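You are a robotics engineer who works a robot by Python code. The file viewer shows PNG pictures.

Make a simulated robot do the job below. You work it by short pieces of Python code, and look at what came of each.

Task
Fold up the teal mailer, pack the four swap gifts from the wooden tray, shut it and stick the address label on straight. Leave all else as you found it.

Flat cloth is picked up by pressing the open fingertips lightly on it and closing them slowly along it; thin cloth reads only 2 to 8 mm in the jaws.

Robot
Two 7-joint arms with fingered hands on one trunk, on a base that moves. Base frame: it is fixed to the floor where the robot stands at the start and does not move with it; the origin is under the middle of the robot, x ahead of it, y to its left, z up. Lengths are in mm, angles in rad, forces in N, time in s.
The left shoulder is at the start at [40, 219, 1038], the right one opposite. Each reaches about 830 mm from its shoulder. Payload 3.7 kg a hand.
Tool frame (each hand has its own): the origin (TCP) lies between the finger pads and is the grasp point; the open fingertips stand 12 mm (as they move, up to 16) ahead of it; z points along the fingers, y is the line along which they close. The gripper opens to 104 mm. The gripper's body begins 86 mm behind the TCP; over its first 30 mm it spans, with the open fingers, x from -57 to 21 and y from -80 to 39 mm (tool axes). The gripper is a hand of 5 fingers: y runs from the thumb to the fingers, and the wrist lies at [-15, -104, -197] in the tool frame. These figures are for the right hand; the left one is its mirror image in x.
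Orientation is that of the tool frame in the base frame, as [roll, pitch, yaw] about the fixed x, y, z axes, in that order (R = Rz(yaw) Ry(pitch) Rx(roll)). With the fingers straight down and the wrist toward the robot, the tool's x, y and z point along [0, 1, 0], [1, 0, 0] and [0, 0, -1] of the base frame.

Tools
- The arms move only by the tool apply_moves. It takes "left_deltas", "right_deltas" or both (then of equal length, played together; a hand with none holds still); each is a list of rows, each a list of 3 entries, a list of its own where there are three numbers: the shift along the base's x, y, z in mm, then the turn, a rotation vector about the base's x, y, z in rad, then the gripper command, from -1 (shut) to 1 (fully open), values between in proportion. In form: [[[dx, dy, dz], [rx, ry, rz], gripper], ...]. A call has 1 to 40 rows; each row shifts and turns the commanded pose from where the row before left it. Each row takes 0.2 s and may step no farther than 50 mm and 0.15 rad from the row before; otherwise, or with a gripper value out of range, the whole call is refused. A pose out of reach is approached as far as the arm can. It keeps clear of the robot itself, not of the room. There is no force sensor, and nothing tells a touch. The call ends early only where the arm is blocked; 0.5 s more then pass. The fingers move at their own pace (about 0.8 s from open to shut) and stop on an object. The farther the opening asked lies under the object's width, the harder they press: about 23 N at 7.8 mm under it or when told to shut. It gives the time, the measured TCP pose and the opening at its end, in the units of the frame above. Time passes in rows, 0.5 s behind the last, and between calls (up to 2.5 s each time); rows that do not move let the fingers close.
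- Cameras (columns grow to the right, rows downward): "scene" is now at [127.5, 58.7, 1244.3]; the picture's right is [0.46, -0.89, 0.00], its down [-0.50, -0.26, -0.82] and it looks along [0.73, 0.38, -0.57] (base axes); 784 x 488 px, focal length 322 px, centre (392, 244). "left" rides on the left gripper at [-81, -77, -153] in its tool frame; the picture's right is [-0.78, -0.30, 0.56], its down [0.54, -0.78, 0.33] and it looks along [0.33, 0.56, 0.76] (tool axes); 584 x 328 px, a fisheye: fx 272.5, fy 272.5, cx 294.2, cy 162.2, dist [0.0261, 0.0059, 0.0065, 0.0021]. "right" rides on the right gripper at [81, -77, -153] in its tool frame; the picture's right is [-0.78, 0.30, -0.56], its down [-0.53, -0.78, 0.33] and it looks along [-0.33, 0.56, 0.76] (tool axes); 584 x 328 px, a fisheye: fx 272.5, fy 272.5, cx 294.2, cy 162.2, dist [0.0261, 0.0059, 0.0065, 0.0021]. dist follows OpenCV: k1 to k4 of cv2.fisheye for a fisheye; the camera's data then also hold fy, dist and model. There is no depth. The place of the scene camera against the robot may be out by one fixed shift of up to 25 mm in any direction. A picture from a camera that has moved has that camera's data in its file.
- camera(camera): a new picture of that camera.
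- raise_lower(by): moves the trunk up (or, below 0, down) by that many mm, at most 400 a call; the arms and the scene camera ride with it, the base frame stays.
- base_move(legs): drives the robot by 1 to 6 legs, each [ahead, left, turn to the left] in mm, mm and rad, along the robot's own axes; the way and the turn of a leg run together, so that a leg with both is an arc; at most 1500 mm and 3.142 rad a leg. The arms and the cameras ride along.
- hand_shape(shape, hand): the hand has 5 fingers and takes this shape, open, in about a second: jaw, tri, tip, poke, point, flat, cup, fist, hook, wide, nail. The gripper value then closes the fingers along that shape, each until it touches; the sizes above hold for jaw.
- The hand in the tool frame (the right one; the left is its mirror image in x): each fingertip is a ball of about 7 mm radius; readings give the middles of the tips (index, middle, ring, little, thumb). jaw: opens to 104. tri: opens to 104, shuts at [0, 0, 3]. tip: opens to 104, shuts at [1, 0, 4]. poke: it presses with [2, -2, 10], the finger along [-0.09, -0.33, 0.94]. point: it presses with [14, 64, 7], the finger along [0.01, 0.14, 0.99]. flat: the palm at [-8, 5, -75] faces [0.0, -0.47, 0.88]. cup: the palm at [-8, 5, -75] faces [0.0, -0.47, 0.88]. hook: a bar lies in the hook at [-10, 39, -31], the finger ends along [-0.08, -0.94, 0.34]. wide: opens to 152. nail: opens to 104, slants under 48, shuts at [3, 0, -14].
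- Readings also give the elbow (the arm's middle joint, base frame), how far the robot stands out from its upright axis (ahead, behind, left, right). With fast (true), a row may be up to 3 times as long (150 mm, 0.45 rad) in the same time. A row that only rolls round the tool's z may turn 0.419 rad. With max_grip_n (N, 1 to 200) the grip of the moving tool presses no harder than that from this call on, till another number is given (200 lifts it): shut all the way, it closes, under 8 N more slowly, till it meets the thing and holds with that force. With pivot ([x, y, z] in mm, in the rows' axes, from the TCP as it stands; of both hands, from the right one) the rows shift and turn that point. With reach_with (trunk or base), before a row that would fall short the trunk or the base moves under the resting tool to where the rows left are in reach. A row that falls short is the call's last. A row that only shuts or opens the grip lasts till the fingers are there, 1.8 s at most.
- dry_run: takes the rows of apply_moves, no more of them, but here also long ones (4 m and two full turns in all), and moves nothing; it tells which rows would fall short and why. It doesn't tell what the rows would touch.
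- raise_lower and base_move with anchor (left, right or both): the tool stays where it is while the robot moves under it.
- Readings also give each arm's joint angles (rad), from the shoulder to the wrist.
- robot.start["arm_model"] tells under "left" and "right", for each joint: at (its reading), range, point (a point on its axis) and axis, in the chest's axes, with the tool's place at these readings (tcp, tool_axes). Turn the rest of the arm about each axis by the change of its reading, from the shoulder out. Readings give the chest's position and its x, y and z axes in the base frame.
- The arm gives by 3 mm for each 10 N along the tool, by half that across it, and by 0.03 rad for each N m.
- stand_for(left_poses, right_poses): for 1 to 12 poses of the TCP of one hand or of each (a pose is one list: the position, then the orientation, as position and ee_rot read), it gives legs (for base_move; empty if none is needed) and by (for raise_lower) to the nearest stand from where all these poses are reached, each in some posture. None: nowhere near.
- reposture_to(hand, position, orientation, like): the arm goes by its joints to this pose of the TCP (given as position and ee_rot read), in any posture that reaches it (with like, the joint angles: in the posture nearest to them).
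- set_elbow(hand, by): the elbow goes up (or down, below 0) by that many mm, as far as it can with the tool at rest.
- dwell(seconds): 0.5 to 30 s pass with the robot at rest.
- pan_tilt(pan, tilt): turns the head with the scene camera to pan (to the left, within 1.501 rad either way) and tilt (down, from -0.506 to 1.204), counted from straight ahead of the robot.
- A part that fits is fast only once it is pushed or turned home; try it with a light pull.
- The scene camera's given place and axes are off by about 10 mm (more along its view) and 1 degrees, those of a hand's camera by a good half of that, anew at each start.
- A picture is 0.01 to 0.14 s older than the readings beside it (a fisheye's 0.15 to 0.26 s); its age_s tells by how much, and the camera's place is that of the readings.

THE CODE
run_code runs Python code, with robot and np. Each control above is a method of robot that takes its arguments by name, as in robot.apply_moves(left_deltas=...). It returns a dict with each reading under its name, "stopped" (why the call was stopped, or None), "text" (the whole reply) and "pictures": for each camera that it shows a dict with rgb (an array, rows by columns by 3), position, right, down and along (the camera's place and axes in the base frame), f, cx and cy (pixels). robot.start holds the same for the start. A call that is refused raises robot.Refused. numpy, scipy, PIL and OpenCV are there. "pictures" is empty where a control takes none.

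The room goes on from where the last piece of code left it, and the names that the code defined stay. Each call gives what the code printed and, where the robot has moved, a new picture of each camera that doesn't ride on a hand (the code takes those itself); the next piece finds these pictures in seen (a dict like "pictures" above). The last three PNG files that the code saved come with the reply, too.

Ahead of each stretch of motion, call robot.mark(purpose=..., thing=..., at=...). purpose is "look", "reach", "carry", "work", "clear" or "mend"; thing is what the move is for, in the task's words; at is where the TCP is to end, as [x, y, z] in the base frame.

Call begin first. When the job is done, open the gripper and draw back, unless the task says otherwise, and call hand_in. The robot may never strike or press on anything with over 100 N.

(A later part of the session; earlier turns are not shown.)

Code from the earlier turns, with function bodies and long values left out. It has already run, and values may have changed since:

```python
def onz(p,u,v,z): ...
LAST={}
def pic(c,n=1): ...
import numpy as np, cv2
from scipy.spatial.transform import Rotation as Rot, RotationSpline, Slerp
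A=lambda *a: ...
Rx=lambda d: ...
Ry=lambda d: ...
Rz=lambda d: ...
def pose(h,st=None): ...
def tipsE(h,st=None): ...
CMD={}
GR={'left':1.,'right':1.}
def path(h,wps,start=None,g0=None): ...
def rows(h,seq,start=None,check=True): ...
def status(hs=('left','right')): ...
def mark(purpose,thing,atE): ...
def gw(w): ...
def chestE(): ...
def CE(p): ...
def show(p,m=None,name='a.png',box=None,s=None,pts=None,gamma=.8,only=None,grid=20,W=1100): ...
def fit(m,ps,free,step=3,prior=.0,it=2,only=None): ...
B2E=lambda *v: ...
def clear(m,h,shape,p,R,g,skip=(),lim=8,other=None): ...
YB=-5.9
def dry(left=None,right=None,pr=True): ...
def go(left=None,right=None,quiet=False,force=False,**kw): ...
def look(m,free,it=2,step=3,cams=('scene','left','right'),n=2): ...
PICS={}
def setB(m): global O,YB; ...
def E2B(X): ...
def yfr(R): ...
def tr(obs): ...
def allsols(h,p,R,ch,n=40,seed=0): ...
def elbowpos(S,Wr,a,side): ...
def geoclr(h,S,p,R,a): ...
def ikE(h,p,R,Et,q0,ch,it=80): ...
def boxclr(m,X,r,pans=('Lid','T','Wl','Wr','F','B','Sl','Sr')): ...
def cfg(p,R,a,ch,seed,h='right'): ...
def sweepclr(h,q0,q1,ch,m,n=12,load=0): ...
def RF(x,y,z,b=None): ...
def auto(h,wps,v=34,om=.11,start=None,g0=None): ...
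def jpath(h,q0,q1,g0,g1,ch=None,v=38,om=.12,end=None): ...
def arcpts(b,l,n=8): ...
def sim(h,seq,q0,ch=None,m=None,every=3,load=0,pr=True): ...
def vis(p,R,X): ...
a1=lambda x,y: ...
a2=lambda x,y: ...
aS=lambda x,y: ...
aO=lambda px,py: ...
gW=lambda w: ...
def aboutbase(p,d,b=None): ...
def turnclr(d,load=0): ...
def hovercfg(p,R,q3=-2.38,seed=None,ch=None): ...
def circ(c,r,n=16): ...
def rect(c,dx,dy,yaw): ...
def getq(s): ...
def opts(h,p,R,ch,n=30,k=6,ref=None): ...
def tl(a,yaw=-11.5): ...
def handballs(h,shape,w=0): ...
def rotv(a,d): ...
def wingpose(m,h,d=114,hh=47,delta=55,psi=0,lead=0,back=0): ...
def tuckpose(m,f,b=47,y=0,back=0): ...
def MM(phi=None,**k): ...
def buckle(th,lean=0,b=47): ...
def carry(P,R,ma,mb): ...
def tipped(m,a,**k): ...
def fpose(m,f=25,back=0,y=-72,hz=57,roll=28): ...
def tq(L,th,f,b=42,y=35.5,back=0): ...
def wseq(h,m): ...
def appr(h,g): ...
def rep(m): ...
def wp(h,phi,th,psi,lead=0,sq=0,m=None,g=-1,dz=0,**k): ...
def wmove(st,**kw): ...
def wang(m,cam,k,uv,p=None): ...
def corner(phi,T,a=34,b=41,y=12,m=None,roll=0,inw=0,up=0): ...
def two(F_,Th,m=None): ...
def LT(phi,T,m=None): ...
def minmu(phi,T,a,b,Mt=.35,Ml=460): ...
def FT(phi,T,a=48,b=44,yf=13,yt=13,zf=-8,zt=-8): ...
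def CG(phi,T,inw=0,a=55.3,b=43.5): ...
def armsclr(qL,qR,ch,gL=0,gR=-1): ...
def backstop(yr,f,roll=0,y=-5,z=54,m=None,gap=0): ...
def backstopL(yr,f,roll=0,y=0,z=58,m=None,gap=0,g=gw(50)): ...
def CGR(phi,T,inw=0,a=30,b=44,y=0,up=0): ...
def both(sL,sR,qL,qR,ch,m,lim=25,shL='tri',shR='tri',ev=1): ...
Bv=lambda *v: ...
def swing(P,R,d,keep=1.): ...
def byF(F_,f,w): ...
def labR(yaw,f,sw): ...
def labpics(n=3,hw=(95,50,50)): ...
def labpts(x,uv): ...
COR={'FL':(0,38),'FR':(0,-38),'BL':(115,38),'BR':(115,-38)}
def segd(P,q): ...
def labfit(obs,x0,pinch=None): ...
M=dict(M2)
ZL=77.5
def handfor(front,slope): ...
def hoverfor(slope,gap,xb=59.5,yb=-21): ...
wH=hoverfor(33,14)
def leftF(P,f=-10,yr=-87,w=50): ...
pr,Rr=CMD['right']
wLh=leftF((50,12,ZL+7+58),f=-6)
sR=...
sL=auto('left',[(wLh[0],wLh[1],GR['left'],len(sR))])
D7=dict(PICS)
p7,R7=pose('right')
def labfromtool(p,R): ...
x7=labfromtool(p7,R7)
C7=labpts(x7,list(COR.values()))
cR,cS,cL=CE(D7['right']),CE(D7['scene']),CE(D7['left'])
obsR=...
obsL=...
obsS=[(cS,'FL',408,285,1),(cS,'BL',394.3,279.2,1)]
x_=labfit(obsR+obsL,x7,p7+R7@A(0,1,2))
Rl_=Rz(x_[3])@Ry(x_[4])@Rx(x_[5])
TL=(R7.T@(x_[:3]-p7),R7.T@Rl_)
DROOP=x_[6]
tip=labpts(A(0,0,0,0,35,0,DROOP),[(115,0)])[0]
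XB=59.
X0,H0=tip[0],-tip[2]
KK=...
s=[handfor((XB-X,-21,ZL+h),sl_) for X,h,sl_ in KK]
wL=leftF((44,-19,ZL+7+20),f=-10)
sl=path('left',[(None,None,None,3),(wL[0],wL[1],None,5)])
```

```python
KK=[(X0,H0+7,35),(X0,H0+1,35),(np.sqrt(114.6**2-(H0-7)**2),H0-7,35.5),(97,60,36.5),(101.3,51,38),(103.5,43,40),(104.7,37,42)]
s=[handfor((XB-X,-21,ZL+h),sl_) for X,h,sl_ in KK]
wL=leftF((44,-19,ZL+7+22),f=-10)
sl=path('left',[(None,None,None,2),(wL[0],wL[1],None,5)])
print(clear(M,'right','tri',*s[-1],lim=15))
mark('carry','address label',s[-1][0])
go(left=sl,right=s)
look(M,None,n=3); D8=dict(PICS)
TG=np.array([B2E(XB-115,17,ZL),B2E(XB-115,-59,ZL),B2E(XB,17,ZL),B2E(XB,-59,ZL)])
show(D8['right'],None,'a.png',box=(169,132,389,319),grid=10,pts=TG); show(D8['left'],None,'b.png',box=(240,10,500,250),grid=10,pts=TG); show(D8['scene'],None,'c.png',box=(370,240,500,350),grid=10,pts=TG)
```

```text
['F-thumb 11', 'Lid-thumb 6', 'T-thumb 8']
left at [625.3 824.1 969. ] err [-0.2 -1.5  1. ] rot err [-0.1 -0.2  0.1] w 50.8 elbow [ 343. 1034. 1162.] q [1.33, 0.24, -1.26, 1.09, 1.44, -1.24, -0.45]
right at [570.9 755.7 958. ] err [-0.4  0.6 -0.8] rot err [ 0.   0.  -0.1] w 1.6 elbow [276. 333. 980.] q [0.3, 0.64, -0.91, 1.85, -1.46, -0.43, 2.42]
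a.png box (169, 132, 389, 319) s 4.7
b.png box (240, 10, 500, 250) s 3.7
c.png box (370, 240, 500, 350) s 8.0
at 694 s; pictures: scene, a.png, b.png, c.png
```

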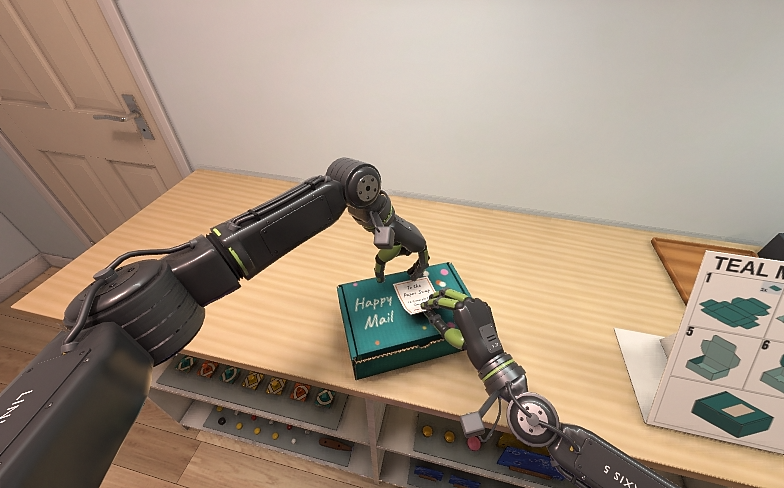

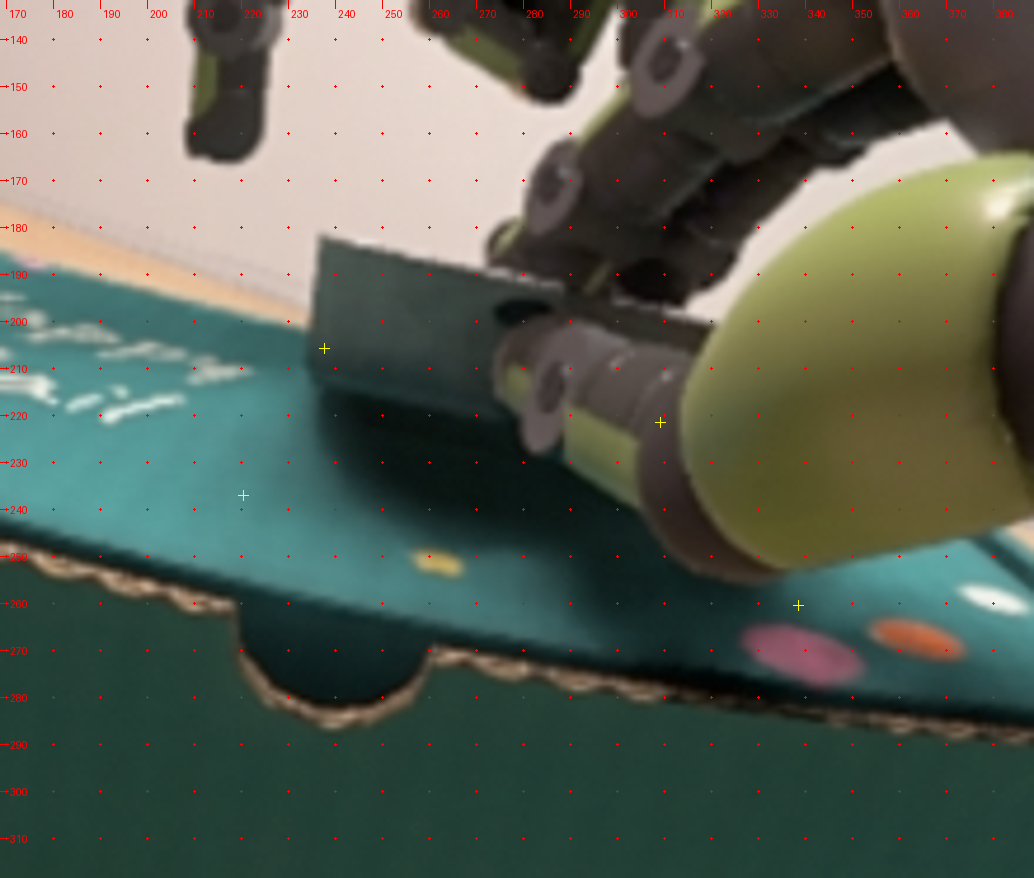

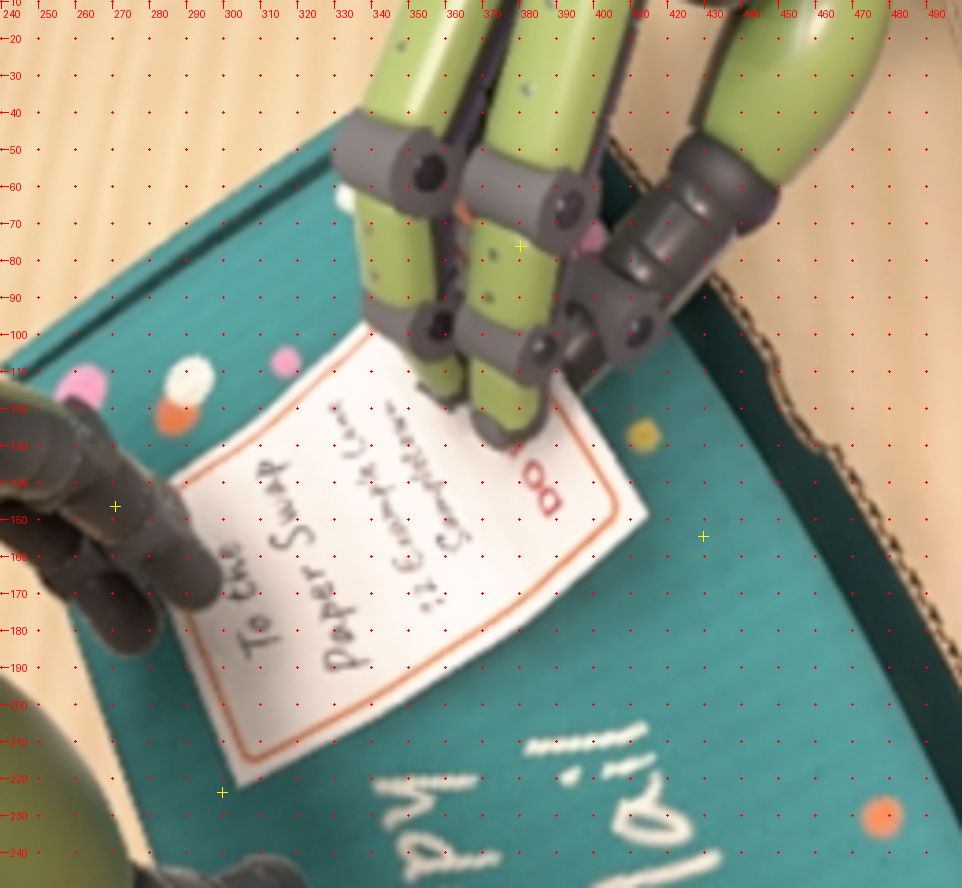

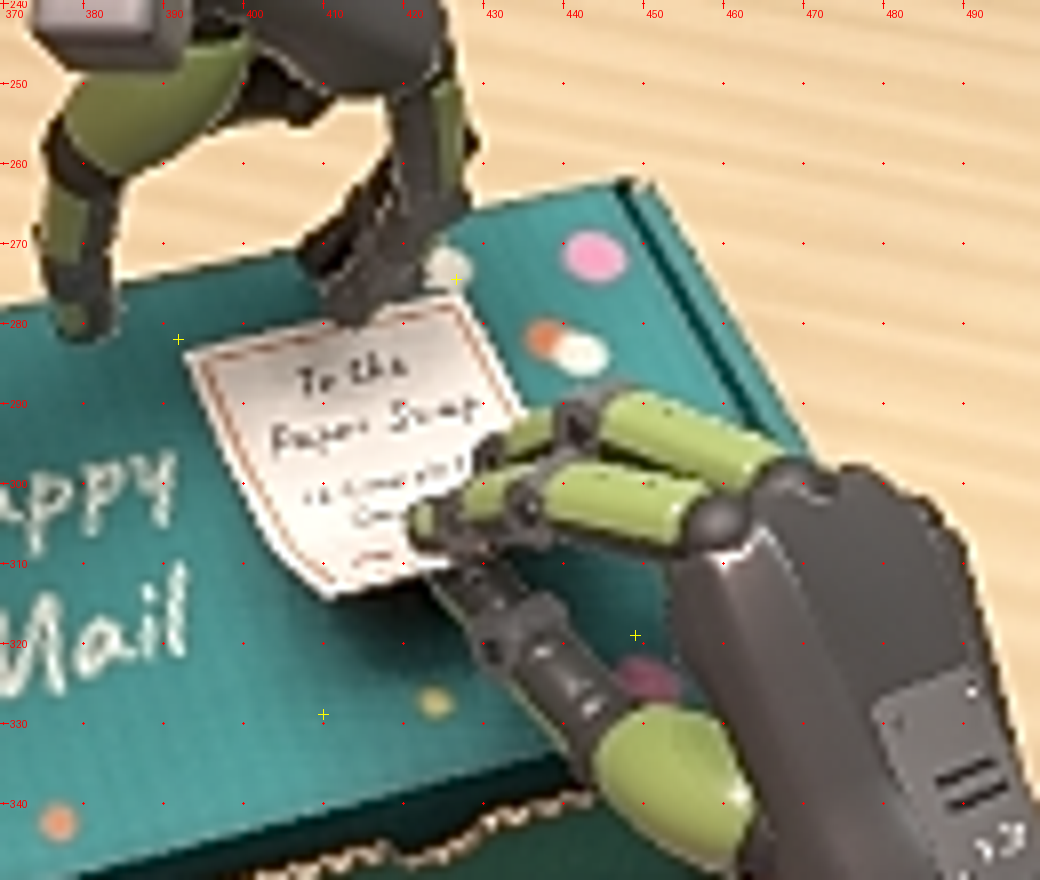

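```python
cS,cL=CE(D8['scene']),CE(D8['left'])
def on(c,u,v,z=ZL): return E2B(onz(c,u,v,852+z))[:2]
a,b=on(cS,392.5,283.8),on(cS,427,276.2); print('label rear',a,b,'angle %.1f'%np.degrees(np.arctan2(-(a-b)[0],(a-b)[1])))
a,b=on(cS,370,277.8),on(cS,446,262.2); print('lid rear',a,b,'angle %.1f'%np.degrees(np.arctan2(-(a-b)[0],(a-b)[1])))
a,b=on(cL,304,222.5),on(cL,285.8,177); print('label rear L',a,b,'angle %.1f'%np.degrees(np.arctan2(-(a-b)[0],(a-b)[1])))
a,b=on(cL,280,241),on(cL,260.5,180); print('lid rear L',a,b,'angle %.1f'%np.degrees(np.arctan2(-(a-b)[0],(a-b)[1])))
for uv in[(304,222.5),(342,203),(381,179)]: print(on(cL,*uv))
print(E2B(tr([(cS,410.5,314.6),(cL,415,148.7),(CE(D8['right']),236.3,181.8)])[0]))
```

```text
label rear [54.1 17.2] [ 54.3 -57.9] angle 0.1
lid rear [82.4 57.5] [  81.2 -112.6] angle -0.4
label rear L [55.1 17.6] [ 55.7 -25.2] angle 0.8
lid rear L [82.6 23.1] [ 80.9 -35.5] angle -1.7
[55.1 17.6]
[19.  17.3]
[-16.  15.]
[-48.1  15.6 111.5]
at 694 s; pictures: none, as the robot has not moved
```

```python
pr,Rr=CMD['right']
sR=path('right',[(pr+Bv(4,0,-1),Rr,-1.,2)])
wP=leftF((42,-21,81.5),f=-10)
sL=path('left',[(leftF((42.5,-20.5,99),f=-10)[0],wP[1],None,2),(leftF((42,-21,87),f=-10)[0],None,None,2),(wP[0],None,None,2)]); sL+=[sL[-1]]
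print(clear(M,'left','tri',*sL[-1],lim=15,other=('right','tri',*sR[-1])))
mark('work','address label',wP[0])
go(left=sL,right=sR)
look(M,None,n=3); D9=dict(PICS); print(np.array([E2B(t) for t in tipsE('left')[:2]]).round(1))
show(D9['right'],None,'a.png',box=(169,132,389,319),grid=10,pts=TG); show(D9['left'],None,'b.png',box=(240,10,500,270),grid=10,pts=TG); show(D9['scene'],None,'c.png',box=(370,240,500,350),grid=10,pts=TG)
```

```text
['Lid-middle -3']
left at [624.7 823.3 945.4] err [-0.   0.5  2.4] rot err [-0.2 -0.1  0.1] w 50.8 elbow [ 342. 1035. 1147.] q [1.29, 0.23, -1.27, 1.08, 1.42, -1.2, -0.46]
right at [575.  757.  955.4] err [ 0.1 -0.  -2.4] rot err [ 0.   0.  -0.1] w 1.1 elbow [279. 336. 980.] q [0.31, 0.63, -0.91, 1.83, -1.46, -0.42, 2.43]
[[ 34.6 -20.9  84. ]
 [ 50.4 -19.5  84.2]]
a.png box (169, 132, 389, 319) s 4.7
b.png box (240, 10, 500, 270) s 3.4
c.png box (370, 240, 500, 350) s 8.0
at 696 s; pictures: scene, a.png, b.png, c.png
```

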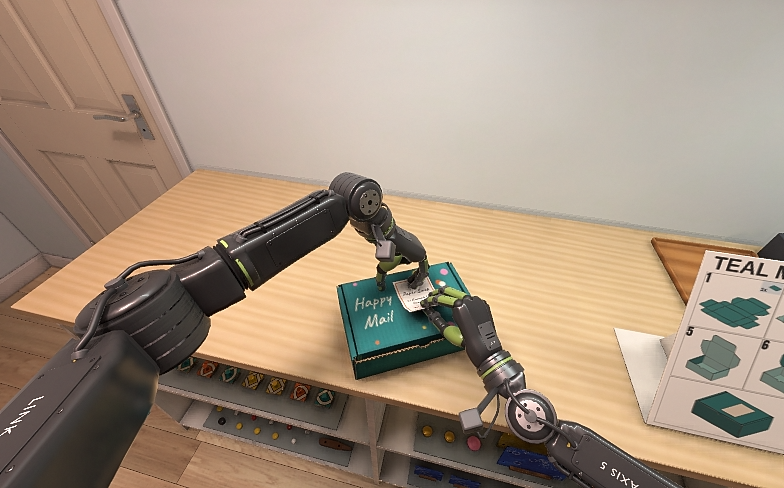

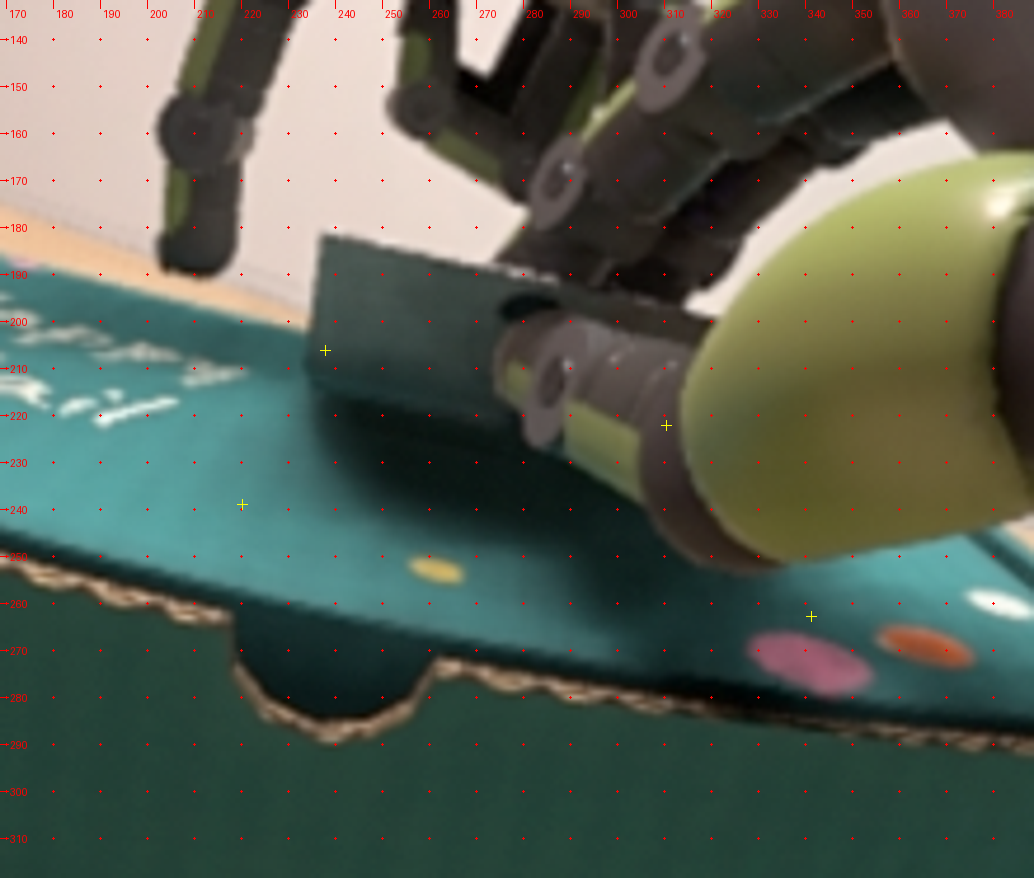

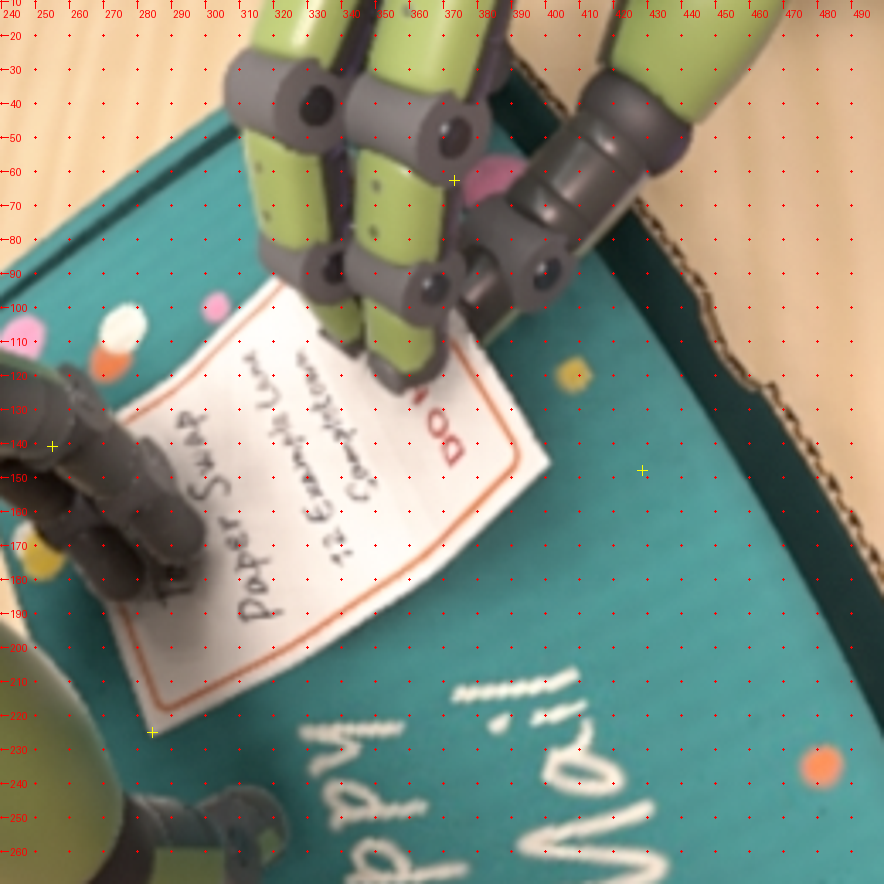

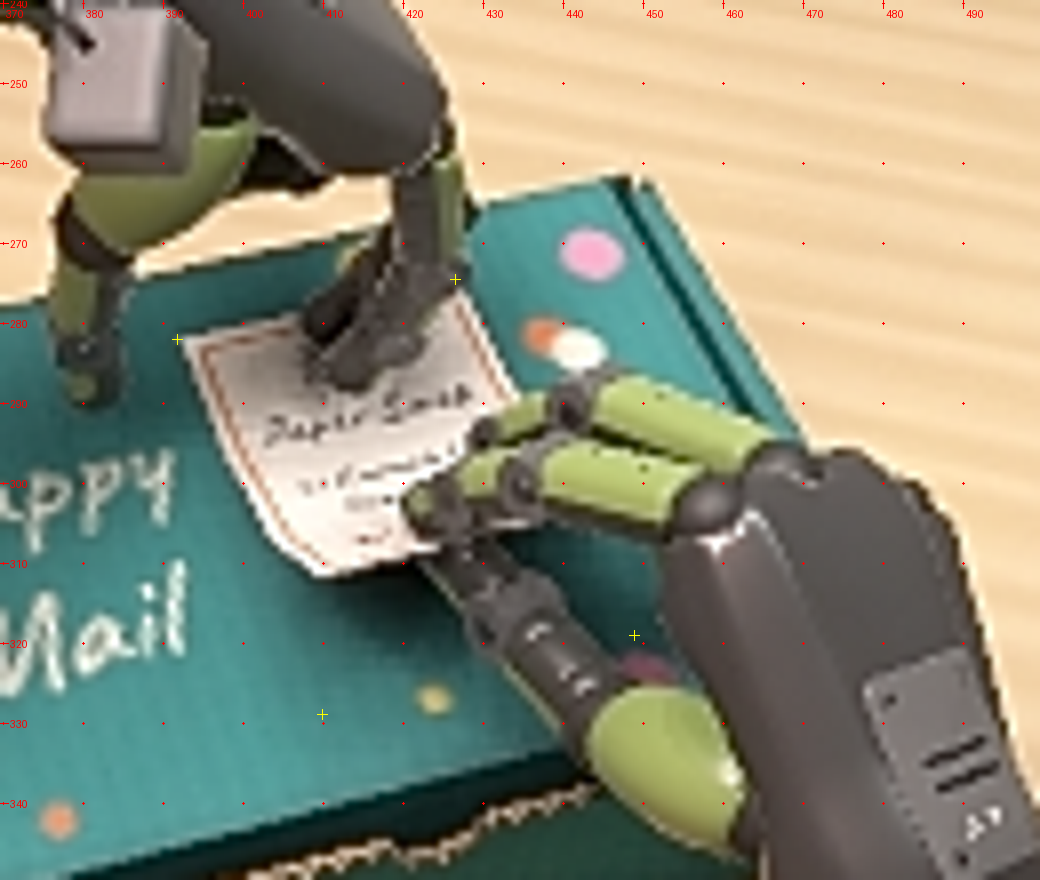

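```python
pr,Rr=CMD['right']; yv=Rr[:,1]
p1=pr+yv*10+A(0,0,1)
sR=path('right',[(p1,Rr,gw(22),3),(p1+Bv(-42,0,1),Rr,gw(26),3),(p1+Bv(-62,-50,25),Rr,gw(40),2),(p1+Bv(-50,-150,70),Rz(-8)@Rr,gw(60),3)])
both([(*CMD['left'],GR['left'])],sR,A(LAST['left_joint angles']),A(LAST['right_joint angles']),chestE(),M,lim=15)
dry(right=sR)
```

```text
0 [40. 10. 91.] [-31. -24. 110.] arms 42 card 151 mg 0.63 0.61  ['Lid-middle -3'] ['F-thumb 12', 'Lid-thumb 7', 'T-thumb 11']
1 [40. 10. 91.] [-30. -25. 113.] arms 39 card 151 mg 0.63 0.63  ['Lid-middle -3'] ['F-thumb 14', 'Lid-thumb 8', 'T-thumb 12']
2 [40. 10. 91.] [-30. -25. 115.] arms 36 card 151 mg 0.63 0.64  ['Lid-middle -3'] ['F-thumb 14', 'Lid-thumb 7', 'T-thumb 12']
3 [40. 10. 91.] [-40. -23. 116.] arms 46 card 155 mg 0.63 0.64  ['Lid-middle -3'] ['F-thumb 13', 'Lid-thumb 7', 'T-thumb 9']
4 [40. 10. 91.] [-59. -21. 116.] arms 64 card 163 mg 0.63 0.58  ['Lid-middle -3'] ['F-thumb 8', 'Lid-thumb 11', 'T-thumb 11']
5 [40. 10. 91.] [-72. -25. 116.] arms 77 card 167 mg 0.63 0.54  ['Lid-middle -3'] ['F-thumb 12', 'Lid-thumb 14', 'T-thumb 15']
6 [40. 10. 91.] [-81. -46. 125.] arms 88 card 163 mg 0.63 0.50  ['Lid-middle -3'] []
7 [40. 10. 91.] [-92. -75. 140.] arms 103 card 156 mg 0.63 0.45  ['Lid-middle -3'] []
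8 [40. 10. 91.] [ -95. -104.  154.] arms 119 card 151 mg 0.63 0.42  ['Lid-middle -3'] []
9 [40. 10. 91.] [ -90. -138.  169.] arms 139 card 136 mg 0.63 0.42  ['Lid-middle -3'] []
10 [40. 10. 91.] [ -80. -175.  185.] arms 166 card 117 mg 0.63 0.45  ['Lid-middle -3'] []
dry: ['every row is in reach']
at 696 s; pictures: scene
```

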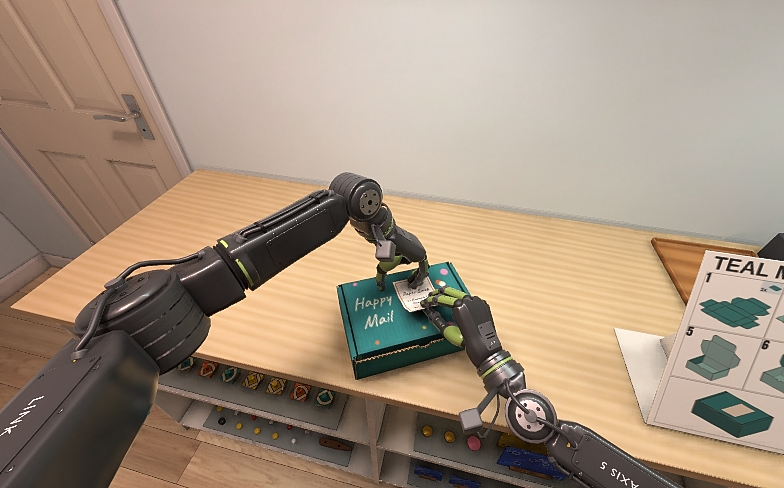

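```python
mark('clear','address label',sR[-1][0])
go(right=sR[:6])
look(M,None,n=3); D10=dict(PICS)
show(D10['right'],None,'a.png',box=(169,132,389,319),grid=10,pts=TG); show(D10['left'],None,'b.png',box=(240,10,500,270),grid=10,pts=TG); show(D10['scene'],None,'c.png',box=(370,240,500,350),grid=10,pts=TG)
```

```text
right at [543.9 735.7 967. ] err [ 0.3 -1.9 -1.2] rot err [0.1 0.  0. ] w 30.3 elbow [259. 310. 985.] q [0.22, 0.71, -0.88, 1.97, -1.41, -0.46, 2.36]
a.png box (169, 132, 389, 319) s 4.7
b.png box (240, 10, 500, 270) s 3.4
c.png box (370, 240, 500, 350) s 8.0
at 698 s; pictures: scene, a.png, b.png, c.png
```

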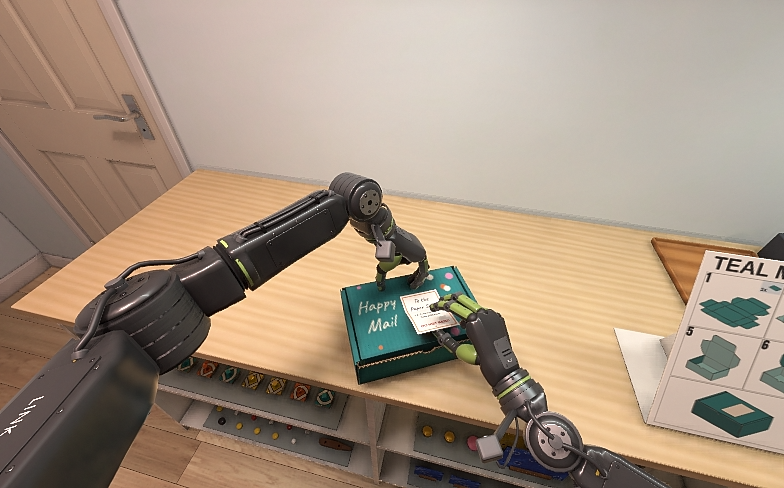

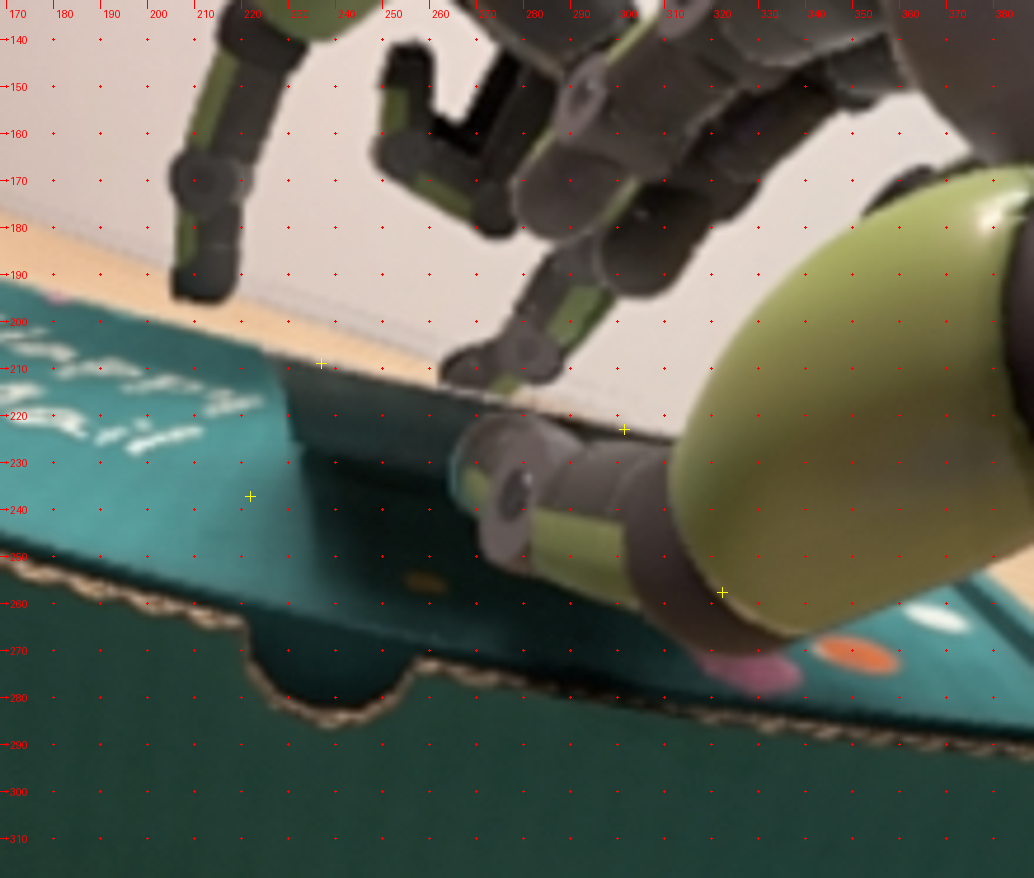

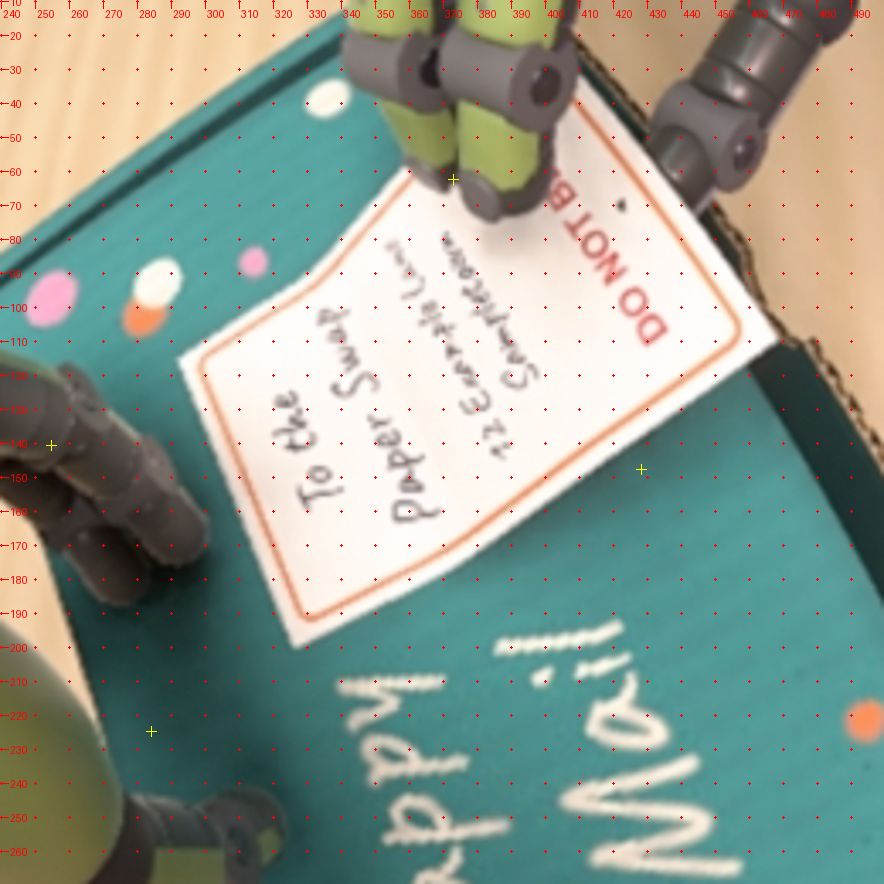

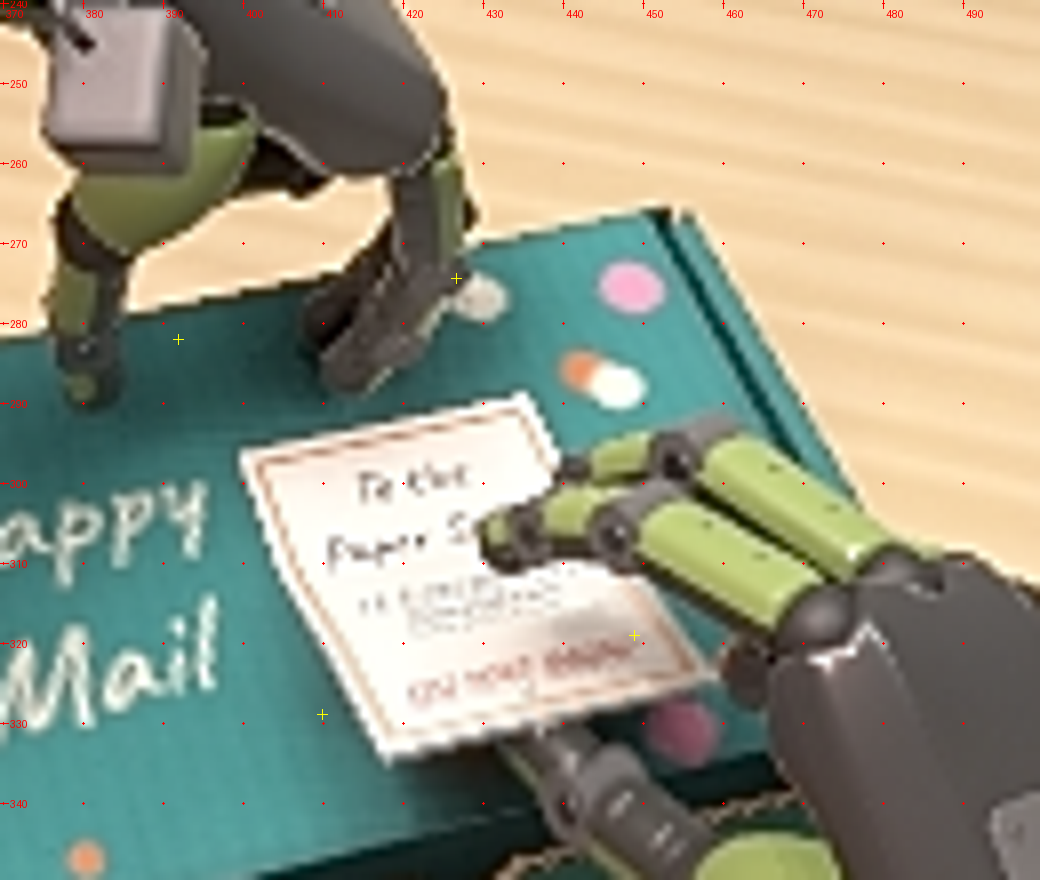

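```python
status()
Mold=dict(M)
Mf=fit(dict(M,x=M['x']-10,y=M['y']-6),[D10['scene']],['x','y','yaw'],step=2)
Mf0=fit(M,[D9['scene']],['x','y','yaw'],step=2)
cS,cL,cR=CE(D10['scene']),CE(D10['left']),CE(D10['right'])
print('in old box frame'); 
for k,(a,b) in dict(BL=((399.4,296.1),(326.5,200.3)),BR=((435.2,288.7),(292,115.2)),FL=((418,335.2),(468.6,110))).items():
    X=tr([(cS,*a),(cL,*b)]); print(k,E2B(X[0]).round(1),X[1],on(cS,*a),on(cL,*b))
X=tr([(cS,435.7,326.2),(cL,422.3,69.8)]); print('spot',E2B(X[0]).round(1),X[1])
print('right tips',np.array([E2B(t) for t in tipsE('right')]).round(1).tolist()); print('left tips',np.array([E2B(t) for t in tipsE('left')[:2]]).round(1).tolist())
print(LAST['text'] if 'text' in LAST else '')
P=pic('right',6); show(P,None,'a.png',box=(215,185,325,275),grid=10,gamma=.5)
P=pic('left',6); show(P,None,'b.png',box=(380,20,480,120),grid=10,gamma=1.)
```

```text
left at [624.5 823.4 945.2] err [-0.2  0.5  2.2] rot err [-0.2 -0.1  0.1] w 50.7 elbow [ 342. 1035. 1147.] q [1.29, 0.23, -1.27, 1.08, 1.42, -1.2, -0.46]
right at [543.9 735.7 967. ] err [ 0.3 -1.9 -1.2] rot err [0.1 0.  0. ] w 30.3 elbow [259. 310. 985.] q [0.22, 0.71, -0.88, 1.97, -1.41, -0.46, 2.36]
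{'x': 583.9, 'y': 785.3, 'yaw': 28.2}
{'x': 593.0, 'y': 794.7, 'yaw': 29.3}
in old box frame
BL [21.8 13.3 74.8] [[-0.5, 0.2], [-0.6, -1.3]] [19.9 13. ] [20.8 15. ]
BR [ 21.9 -63.7  71.6] [[-0.2, 0.3], [-0.7, -0.4]] [ 18.1 -61.9] [ 19.4 -59. ]
FL [-85.3  14.6 100.3] [[-0.5, 0.2], [-0.9, -1.5]] [-72.2   7.4] [-91.9   9.2]
spot [-76.8 -21.5  99.6] [[-0.3, 0.2], [-0.6, -0.7]]
right tips [[-61.0, -19.4, 133.2], [-56.8, -36.3, 127.4], [-115.9, -70.8, 125.6], [-119.5, -82.6, 122.6], [-83.2, -20.9, 92.0]]
left tips [[34.5, -20.8, 83.8], [50.3, -19.4, 84.0]]
time_s: 697.4
left_position: [-282.7, 994.0, 945.2]
left_ee_rot: [-2.971, 0.0, 1.488]
left_gripper_width: 50.7
left_shape: tri
left_fingertips: [[-7.7, 32.2, 4.0], [8.2, 31.6, 3.9], [25.3, -6.6, -56.0], [36.7, -8.2, -61.6], [-0.1, -33.6, 2.7]]
left_joint angles: [1.286, 0.232, -1.274, 1.075, 1.422, -1.201, -0.464]
left_elbow: [-621.6, 895.0, 1147.0]
right_position: [-261.1, 876.9, 967.0]
right_ee_rot: [2.046, -0.354, -3.007]
right_gripper_width: 30.3
right_shape: tri
right_fingertips: [[10.0, 20.0, 4.5], [-8.3, 20.3, 3.8], [-25.2, -6.2, -57.0], [-36.0, -8.5, -63.3], [0.0, -25.8, 3.5]]
right_joint angles: [0.223, 0.712, -0.885, 1.974, -1.414, -0.457, 2.358]
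right_elbow: [-92.2, 392.8, 985.0]
right joints allow a turn about the tool's z of: [2.443, -2.443]
trunk travel left (down, up): [-466.0, 5.0]
robot x, y, heading: [-513.6, 472.7, 1.14]
stands out: [646.0, 292.0, 349.0, 492.0]
chest position: [-513.4, 471.5, 1229.9]
chest axes: [[0.4187, 0.9081, -0.0026], [-0.9081, 0.4187, 0.0008], [0.0018, 0.002, 1.0]]
head pan, tilt: [0.0, 0.719]
a.png box (215, 185, 325, 275) s 9.8
b.png box (380, 20, 480, 120) s 8.8
at 698 s; pictures: a.png, b.png
```

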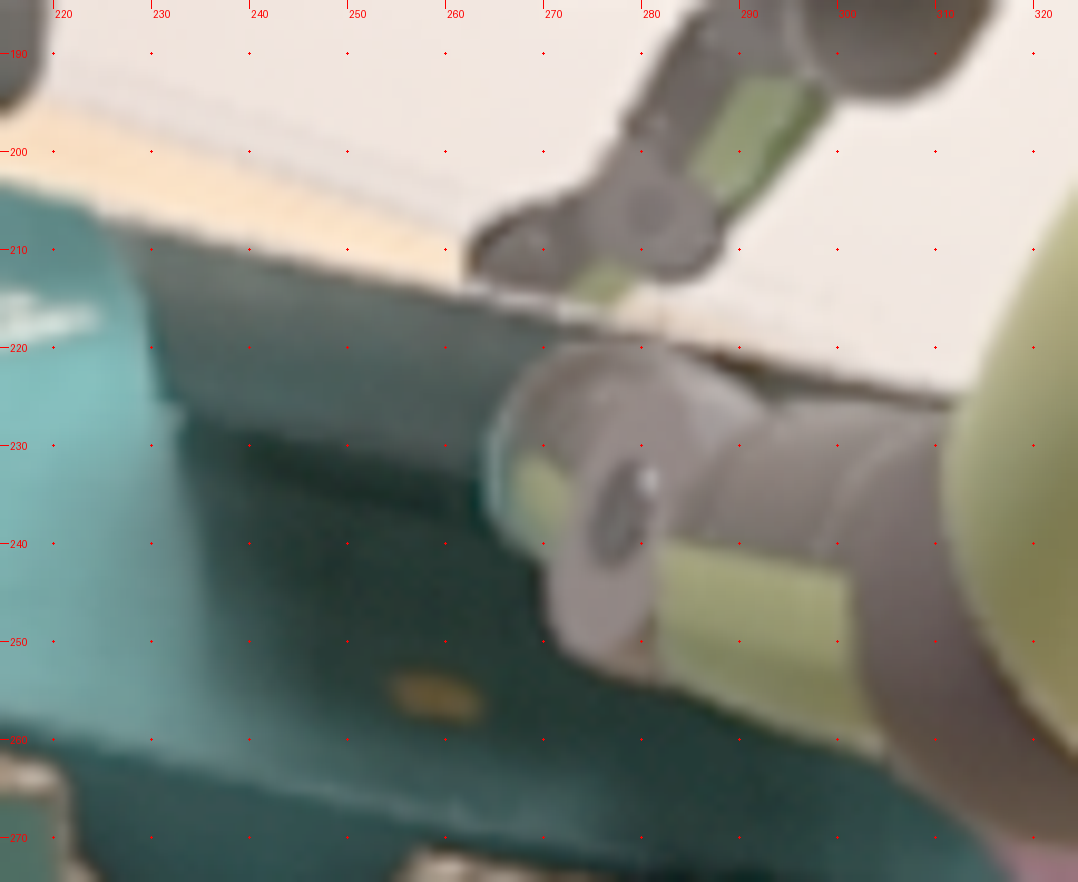

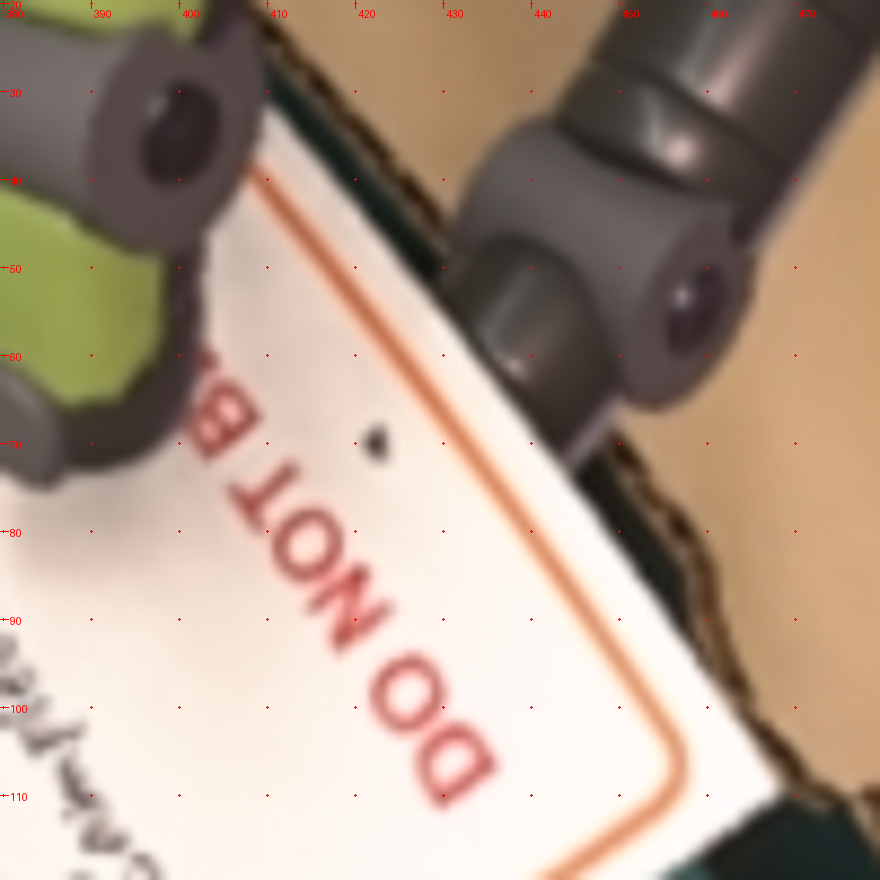

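```python
M=dict(Mf); setB(M)
a,b=on(cS,399.4,296.1),on(cS,435.2,288.7); print('label rear',a,b,'angle %.1f'%np.degrees(np.arctan2(-(a-b)[0],(a-b)[1])))
a,b=on(cS,370,281.7),on(cS,450,266); print('lid rear',a,b,'angle %.1f'%np.degrees(np.arctan2(-(a-b)[0],(a-b)[1])))
pl,Rl=CMD['left']; pr,Rr=CMD['right']
sL=path('left',[(pl+A(0,0,16),Rl,None,2)])
sR=path('right',[(None,None,None,2),(pr+Bv(12,0,0),Rr,None,3)])
mark('mend','address label',sR[-1][0])
go(left=sL,right=sR)
def snap(n=3):
    look(M,None,n=n); D=dict(PICS)
    TG=np.array([B2E(XB-115,17,ZL),B2E(XB-115,-59,ZL),B2E(XB,17,ZL),B2E(XB,-59,ZL)])
    show(D['right'],None,'a.png',box=(169,132,389,319),grid=10,pts=TG,gamma=.6); show(D['left'],None,'b.png',box=(240,10,500,270),grid=10,pts=TG); show(D['scene'],None,'c.png',box=(370,240,500,350),grid=10,pts=TG)
    return D
XB=60; D11=snap(); print(LAST['left_fingertips'])
```

```text
label rear [33.2 16.4] [ 32.5 -58.5] angle -0.5
lid rear [84.5 64.1] [  83.4 -112.3] angle -0.3
left at [625.7 823.4 959.5] err [1.  0.5 0.5] rot err [-0.2 -0.1  0.1] w 50.7 elbow [ 344. 1040. 1160.] q [1.32, 0.24, -1.3, 1.09, 1.46, -1.21, -0.45]
right at [555.7 743.1 967.6] err [ 1.6 -0.1 -0.6] rot err [0.1 0.  0. ] w 25.1 elbow [265. 319. 983.] q [0.25, 0.69, -0.88, 1.94, -1.4, -0.44, 2.36]
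a.png box (169, 132, 389, 319) s 4.7
b.png box (240, 10, 500, 270) s 3.4
c.png box (370, 240, 500, 350) s 8.0
[[-7.7, 32.2, 4.0], [8.2, 31.6, 3.9], [25.3, -6.6, -56.0], [36.7, -8.2, -61.6], [-0.1, -33.6, 2.7]]
at 700 s; pictures: scene, a.png, b.png, c.png
```

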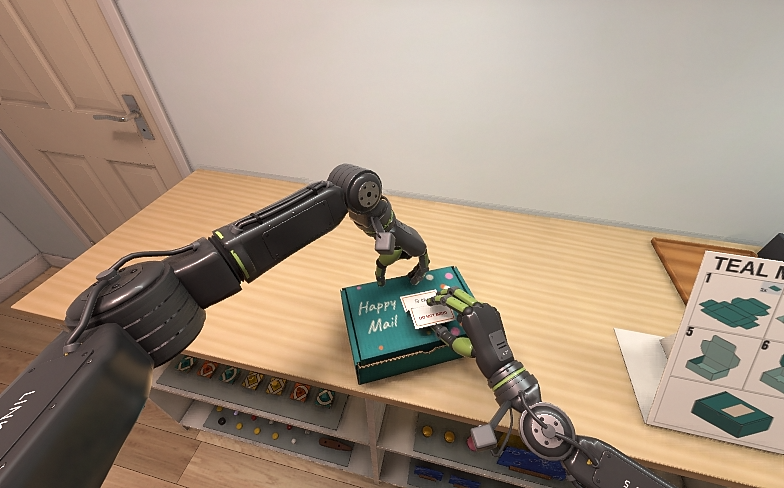

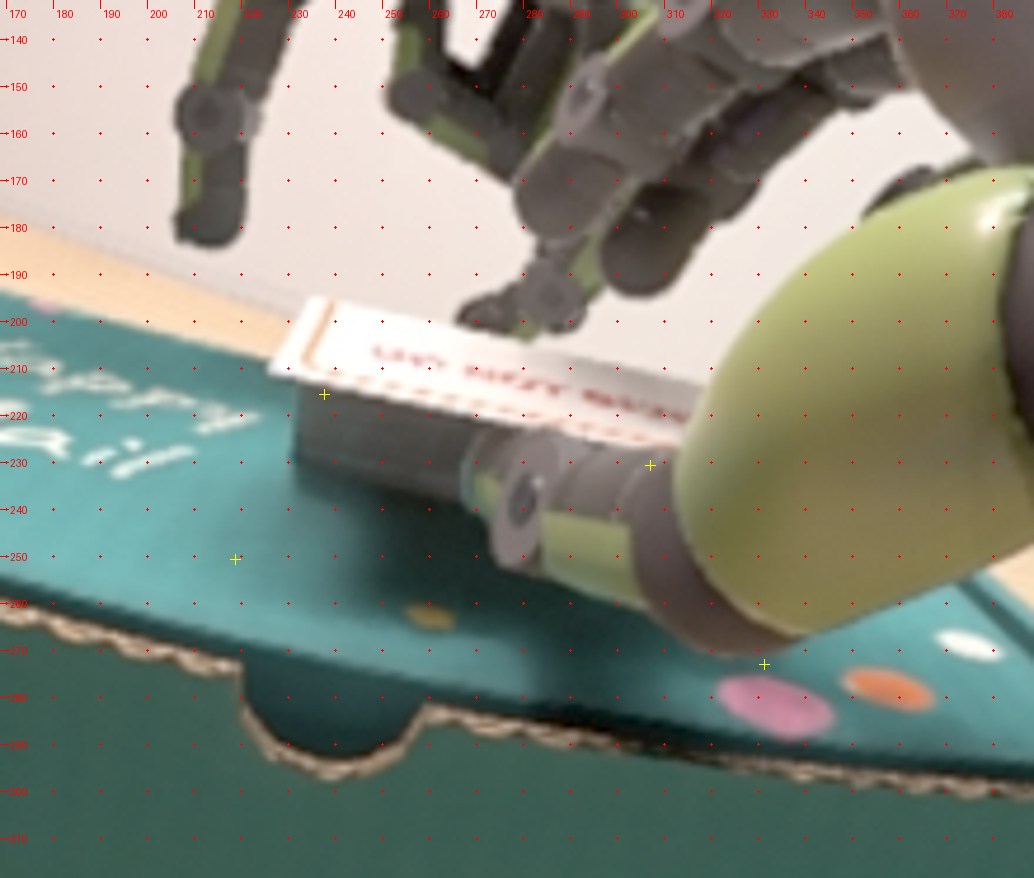

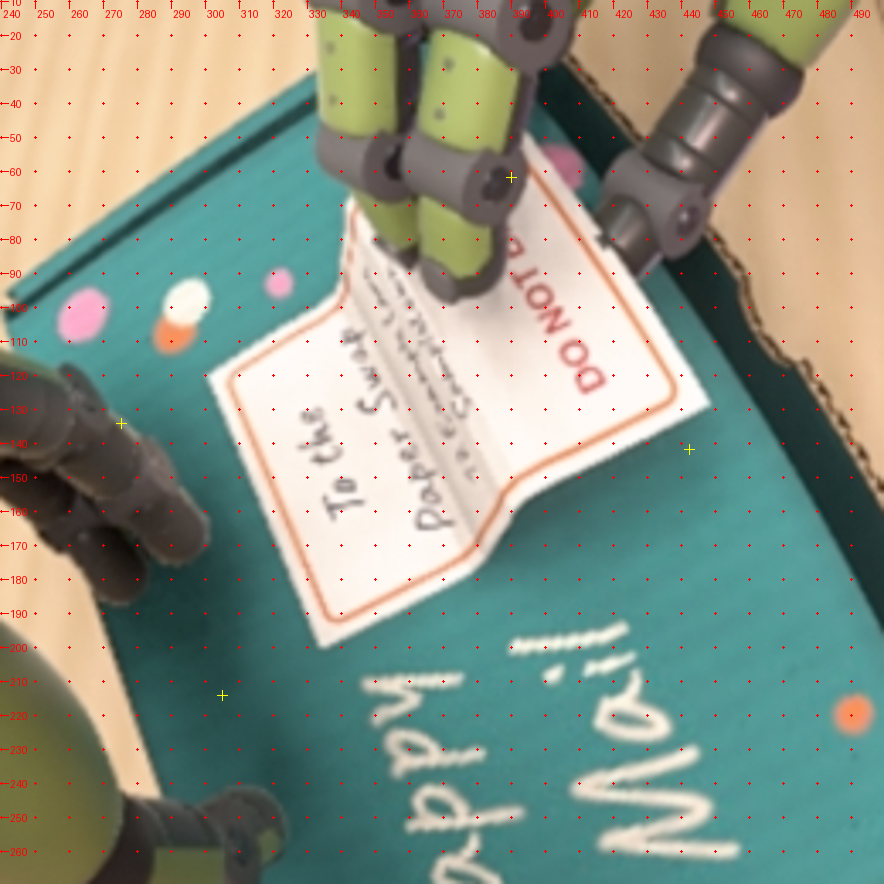

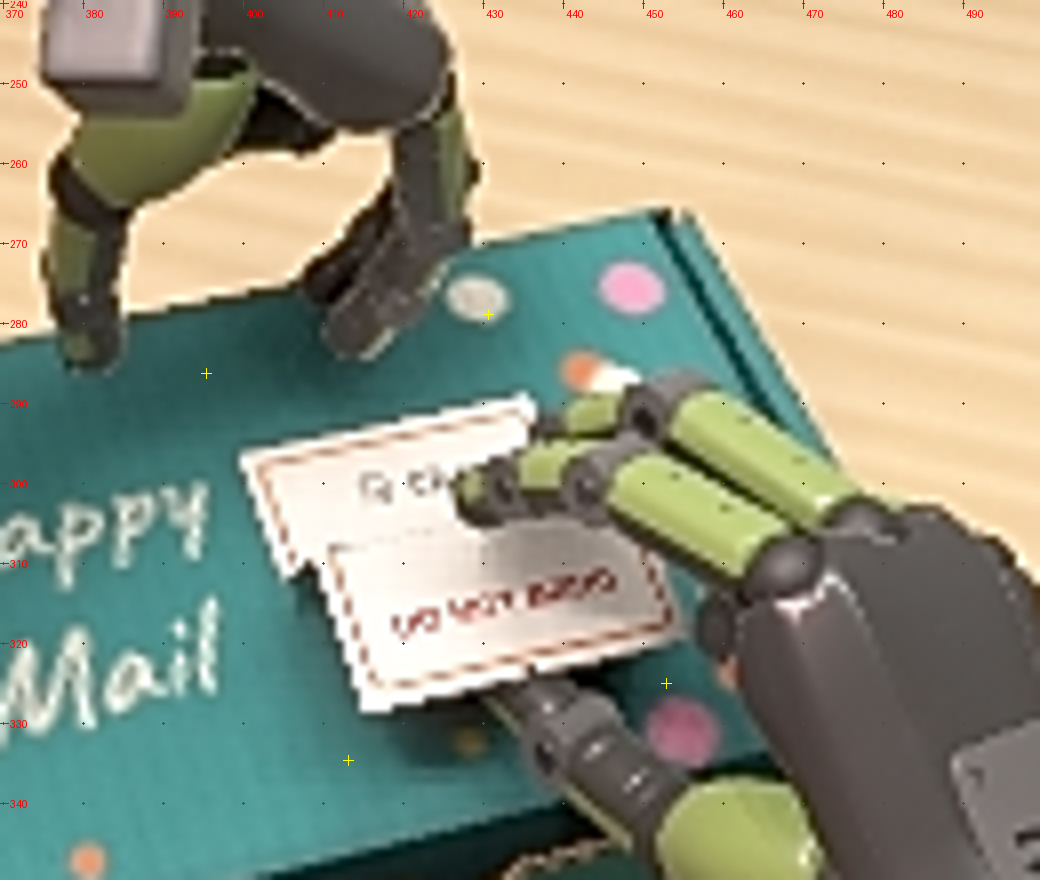

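```python
ZL=76.; print('thumb',E2B(tipsE('right')[4]).round(1))
cS,cL=CE(D11['scene']),CE(D11['left'])
print('hinge',on(cL,379.5,177),on(cS,405.2,312), 'rear',on(cL,333,200.3))
def bypinch(P,slope,y=-21): 
    a=np.radians(slope); return handfor((P[0]-11*np.cos(a),y,P[1]+11*np.sin(a)),slope)
wQ=bypinch((-53,116.5),42); print(E2B(wQ[0]),E2B(wQ[0]+wQ[1]@A(0,-4.6,1)))
yv=wQ[1][:,1]
def thumbfix(w,base): return (base[0]+base[1][:,1]*max(0,(w/2+8.3)-5.5)*.82,base[1],gw(w) if w>0 else -1.)
print('now thumb offset',((tipsE('right')[4]-CMD['right'][0])@CMD['right'][1]).round(1),(GR['right']+1)*52)
```

```text
thumb [-52.5 -20.3  95.9]
hinge [-4.2 17.4] [-5.3 16.4] rear [34.6 16.9]
[-54.6 -23.3 116.2] [-56.2 -22.1 111.9]
now thumb offset [ -2.8 -20.8   4.6] 26.0
at 700 s; pictures: none, as the robot has not moved
```

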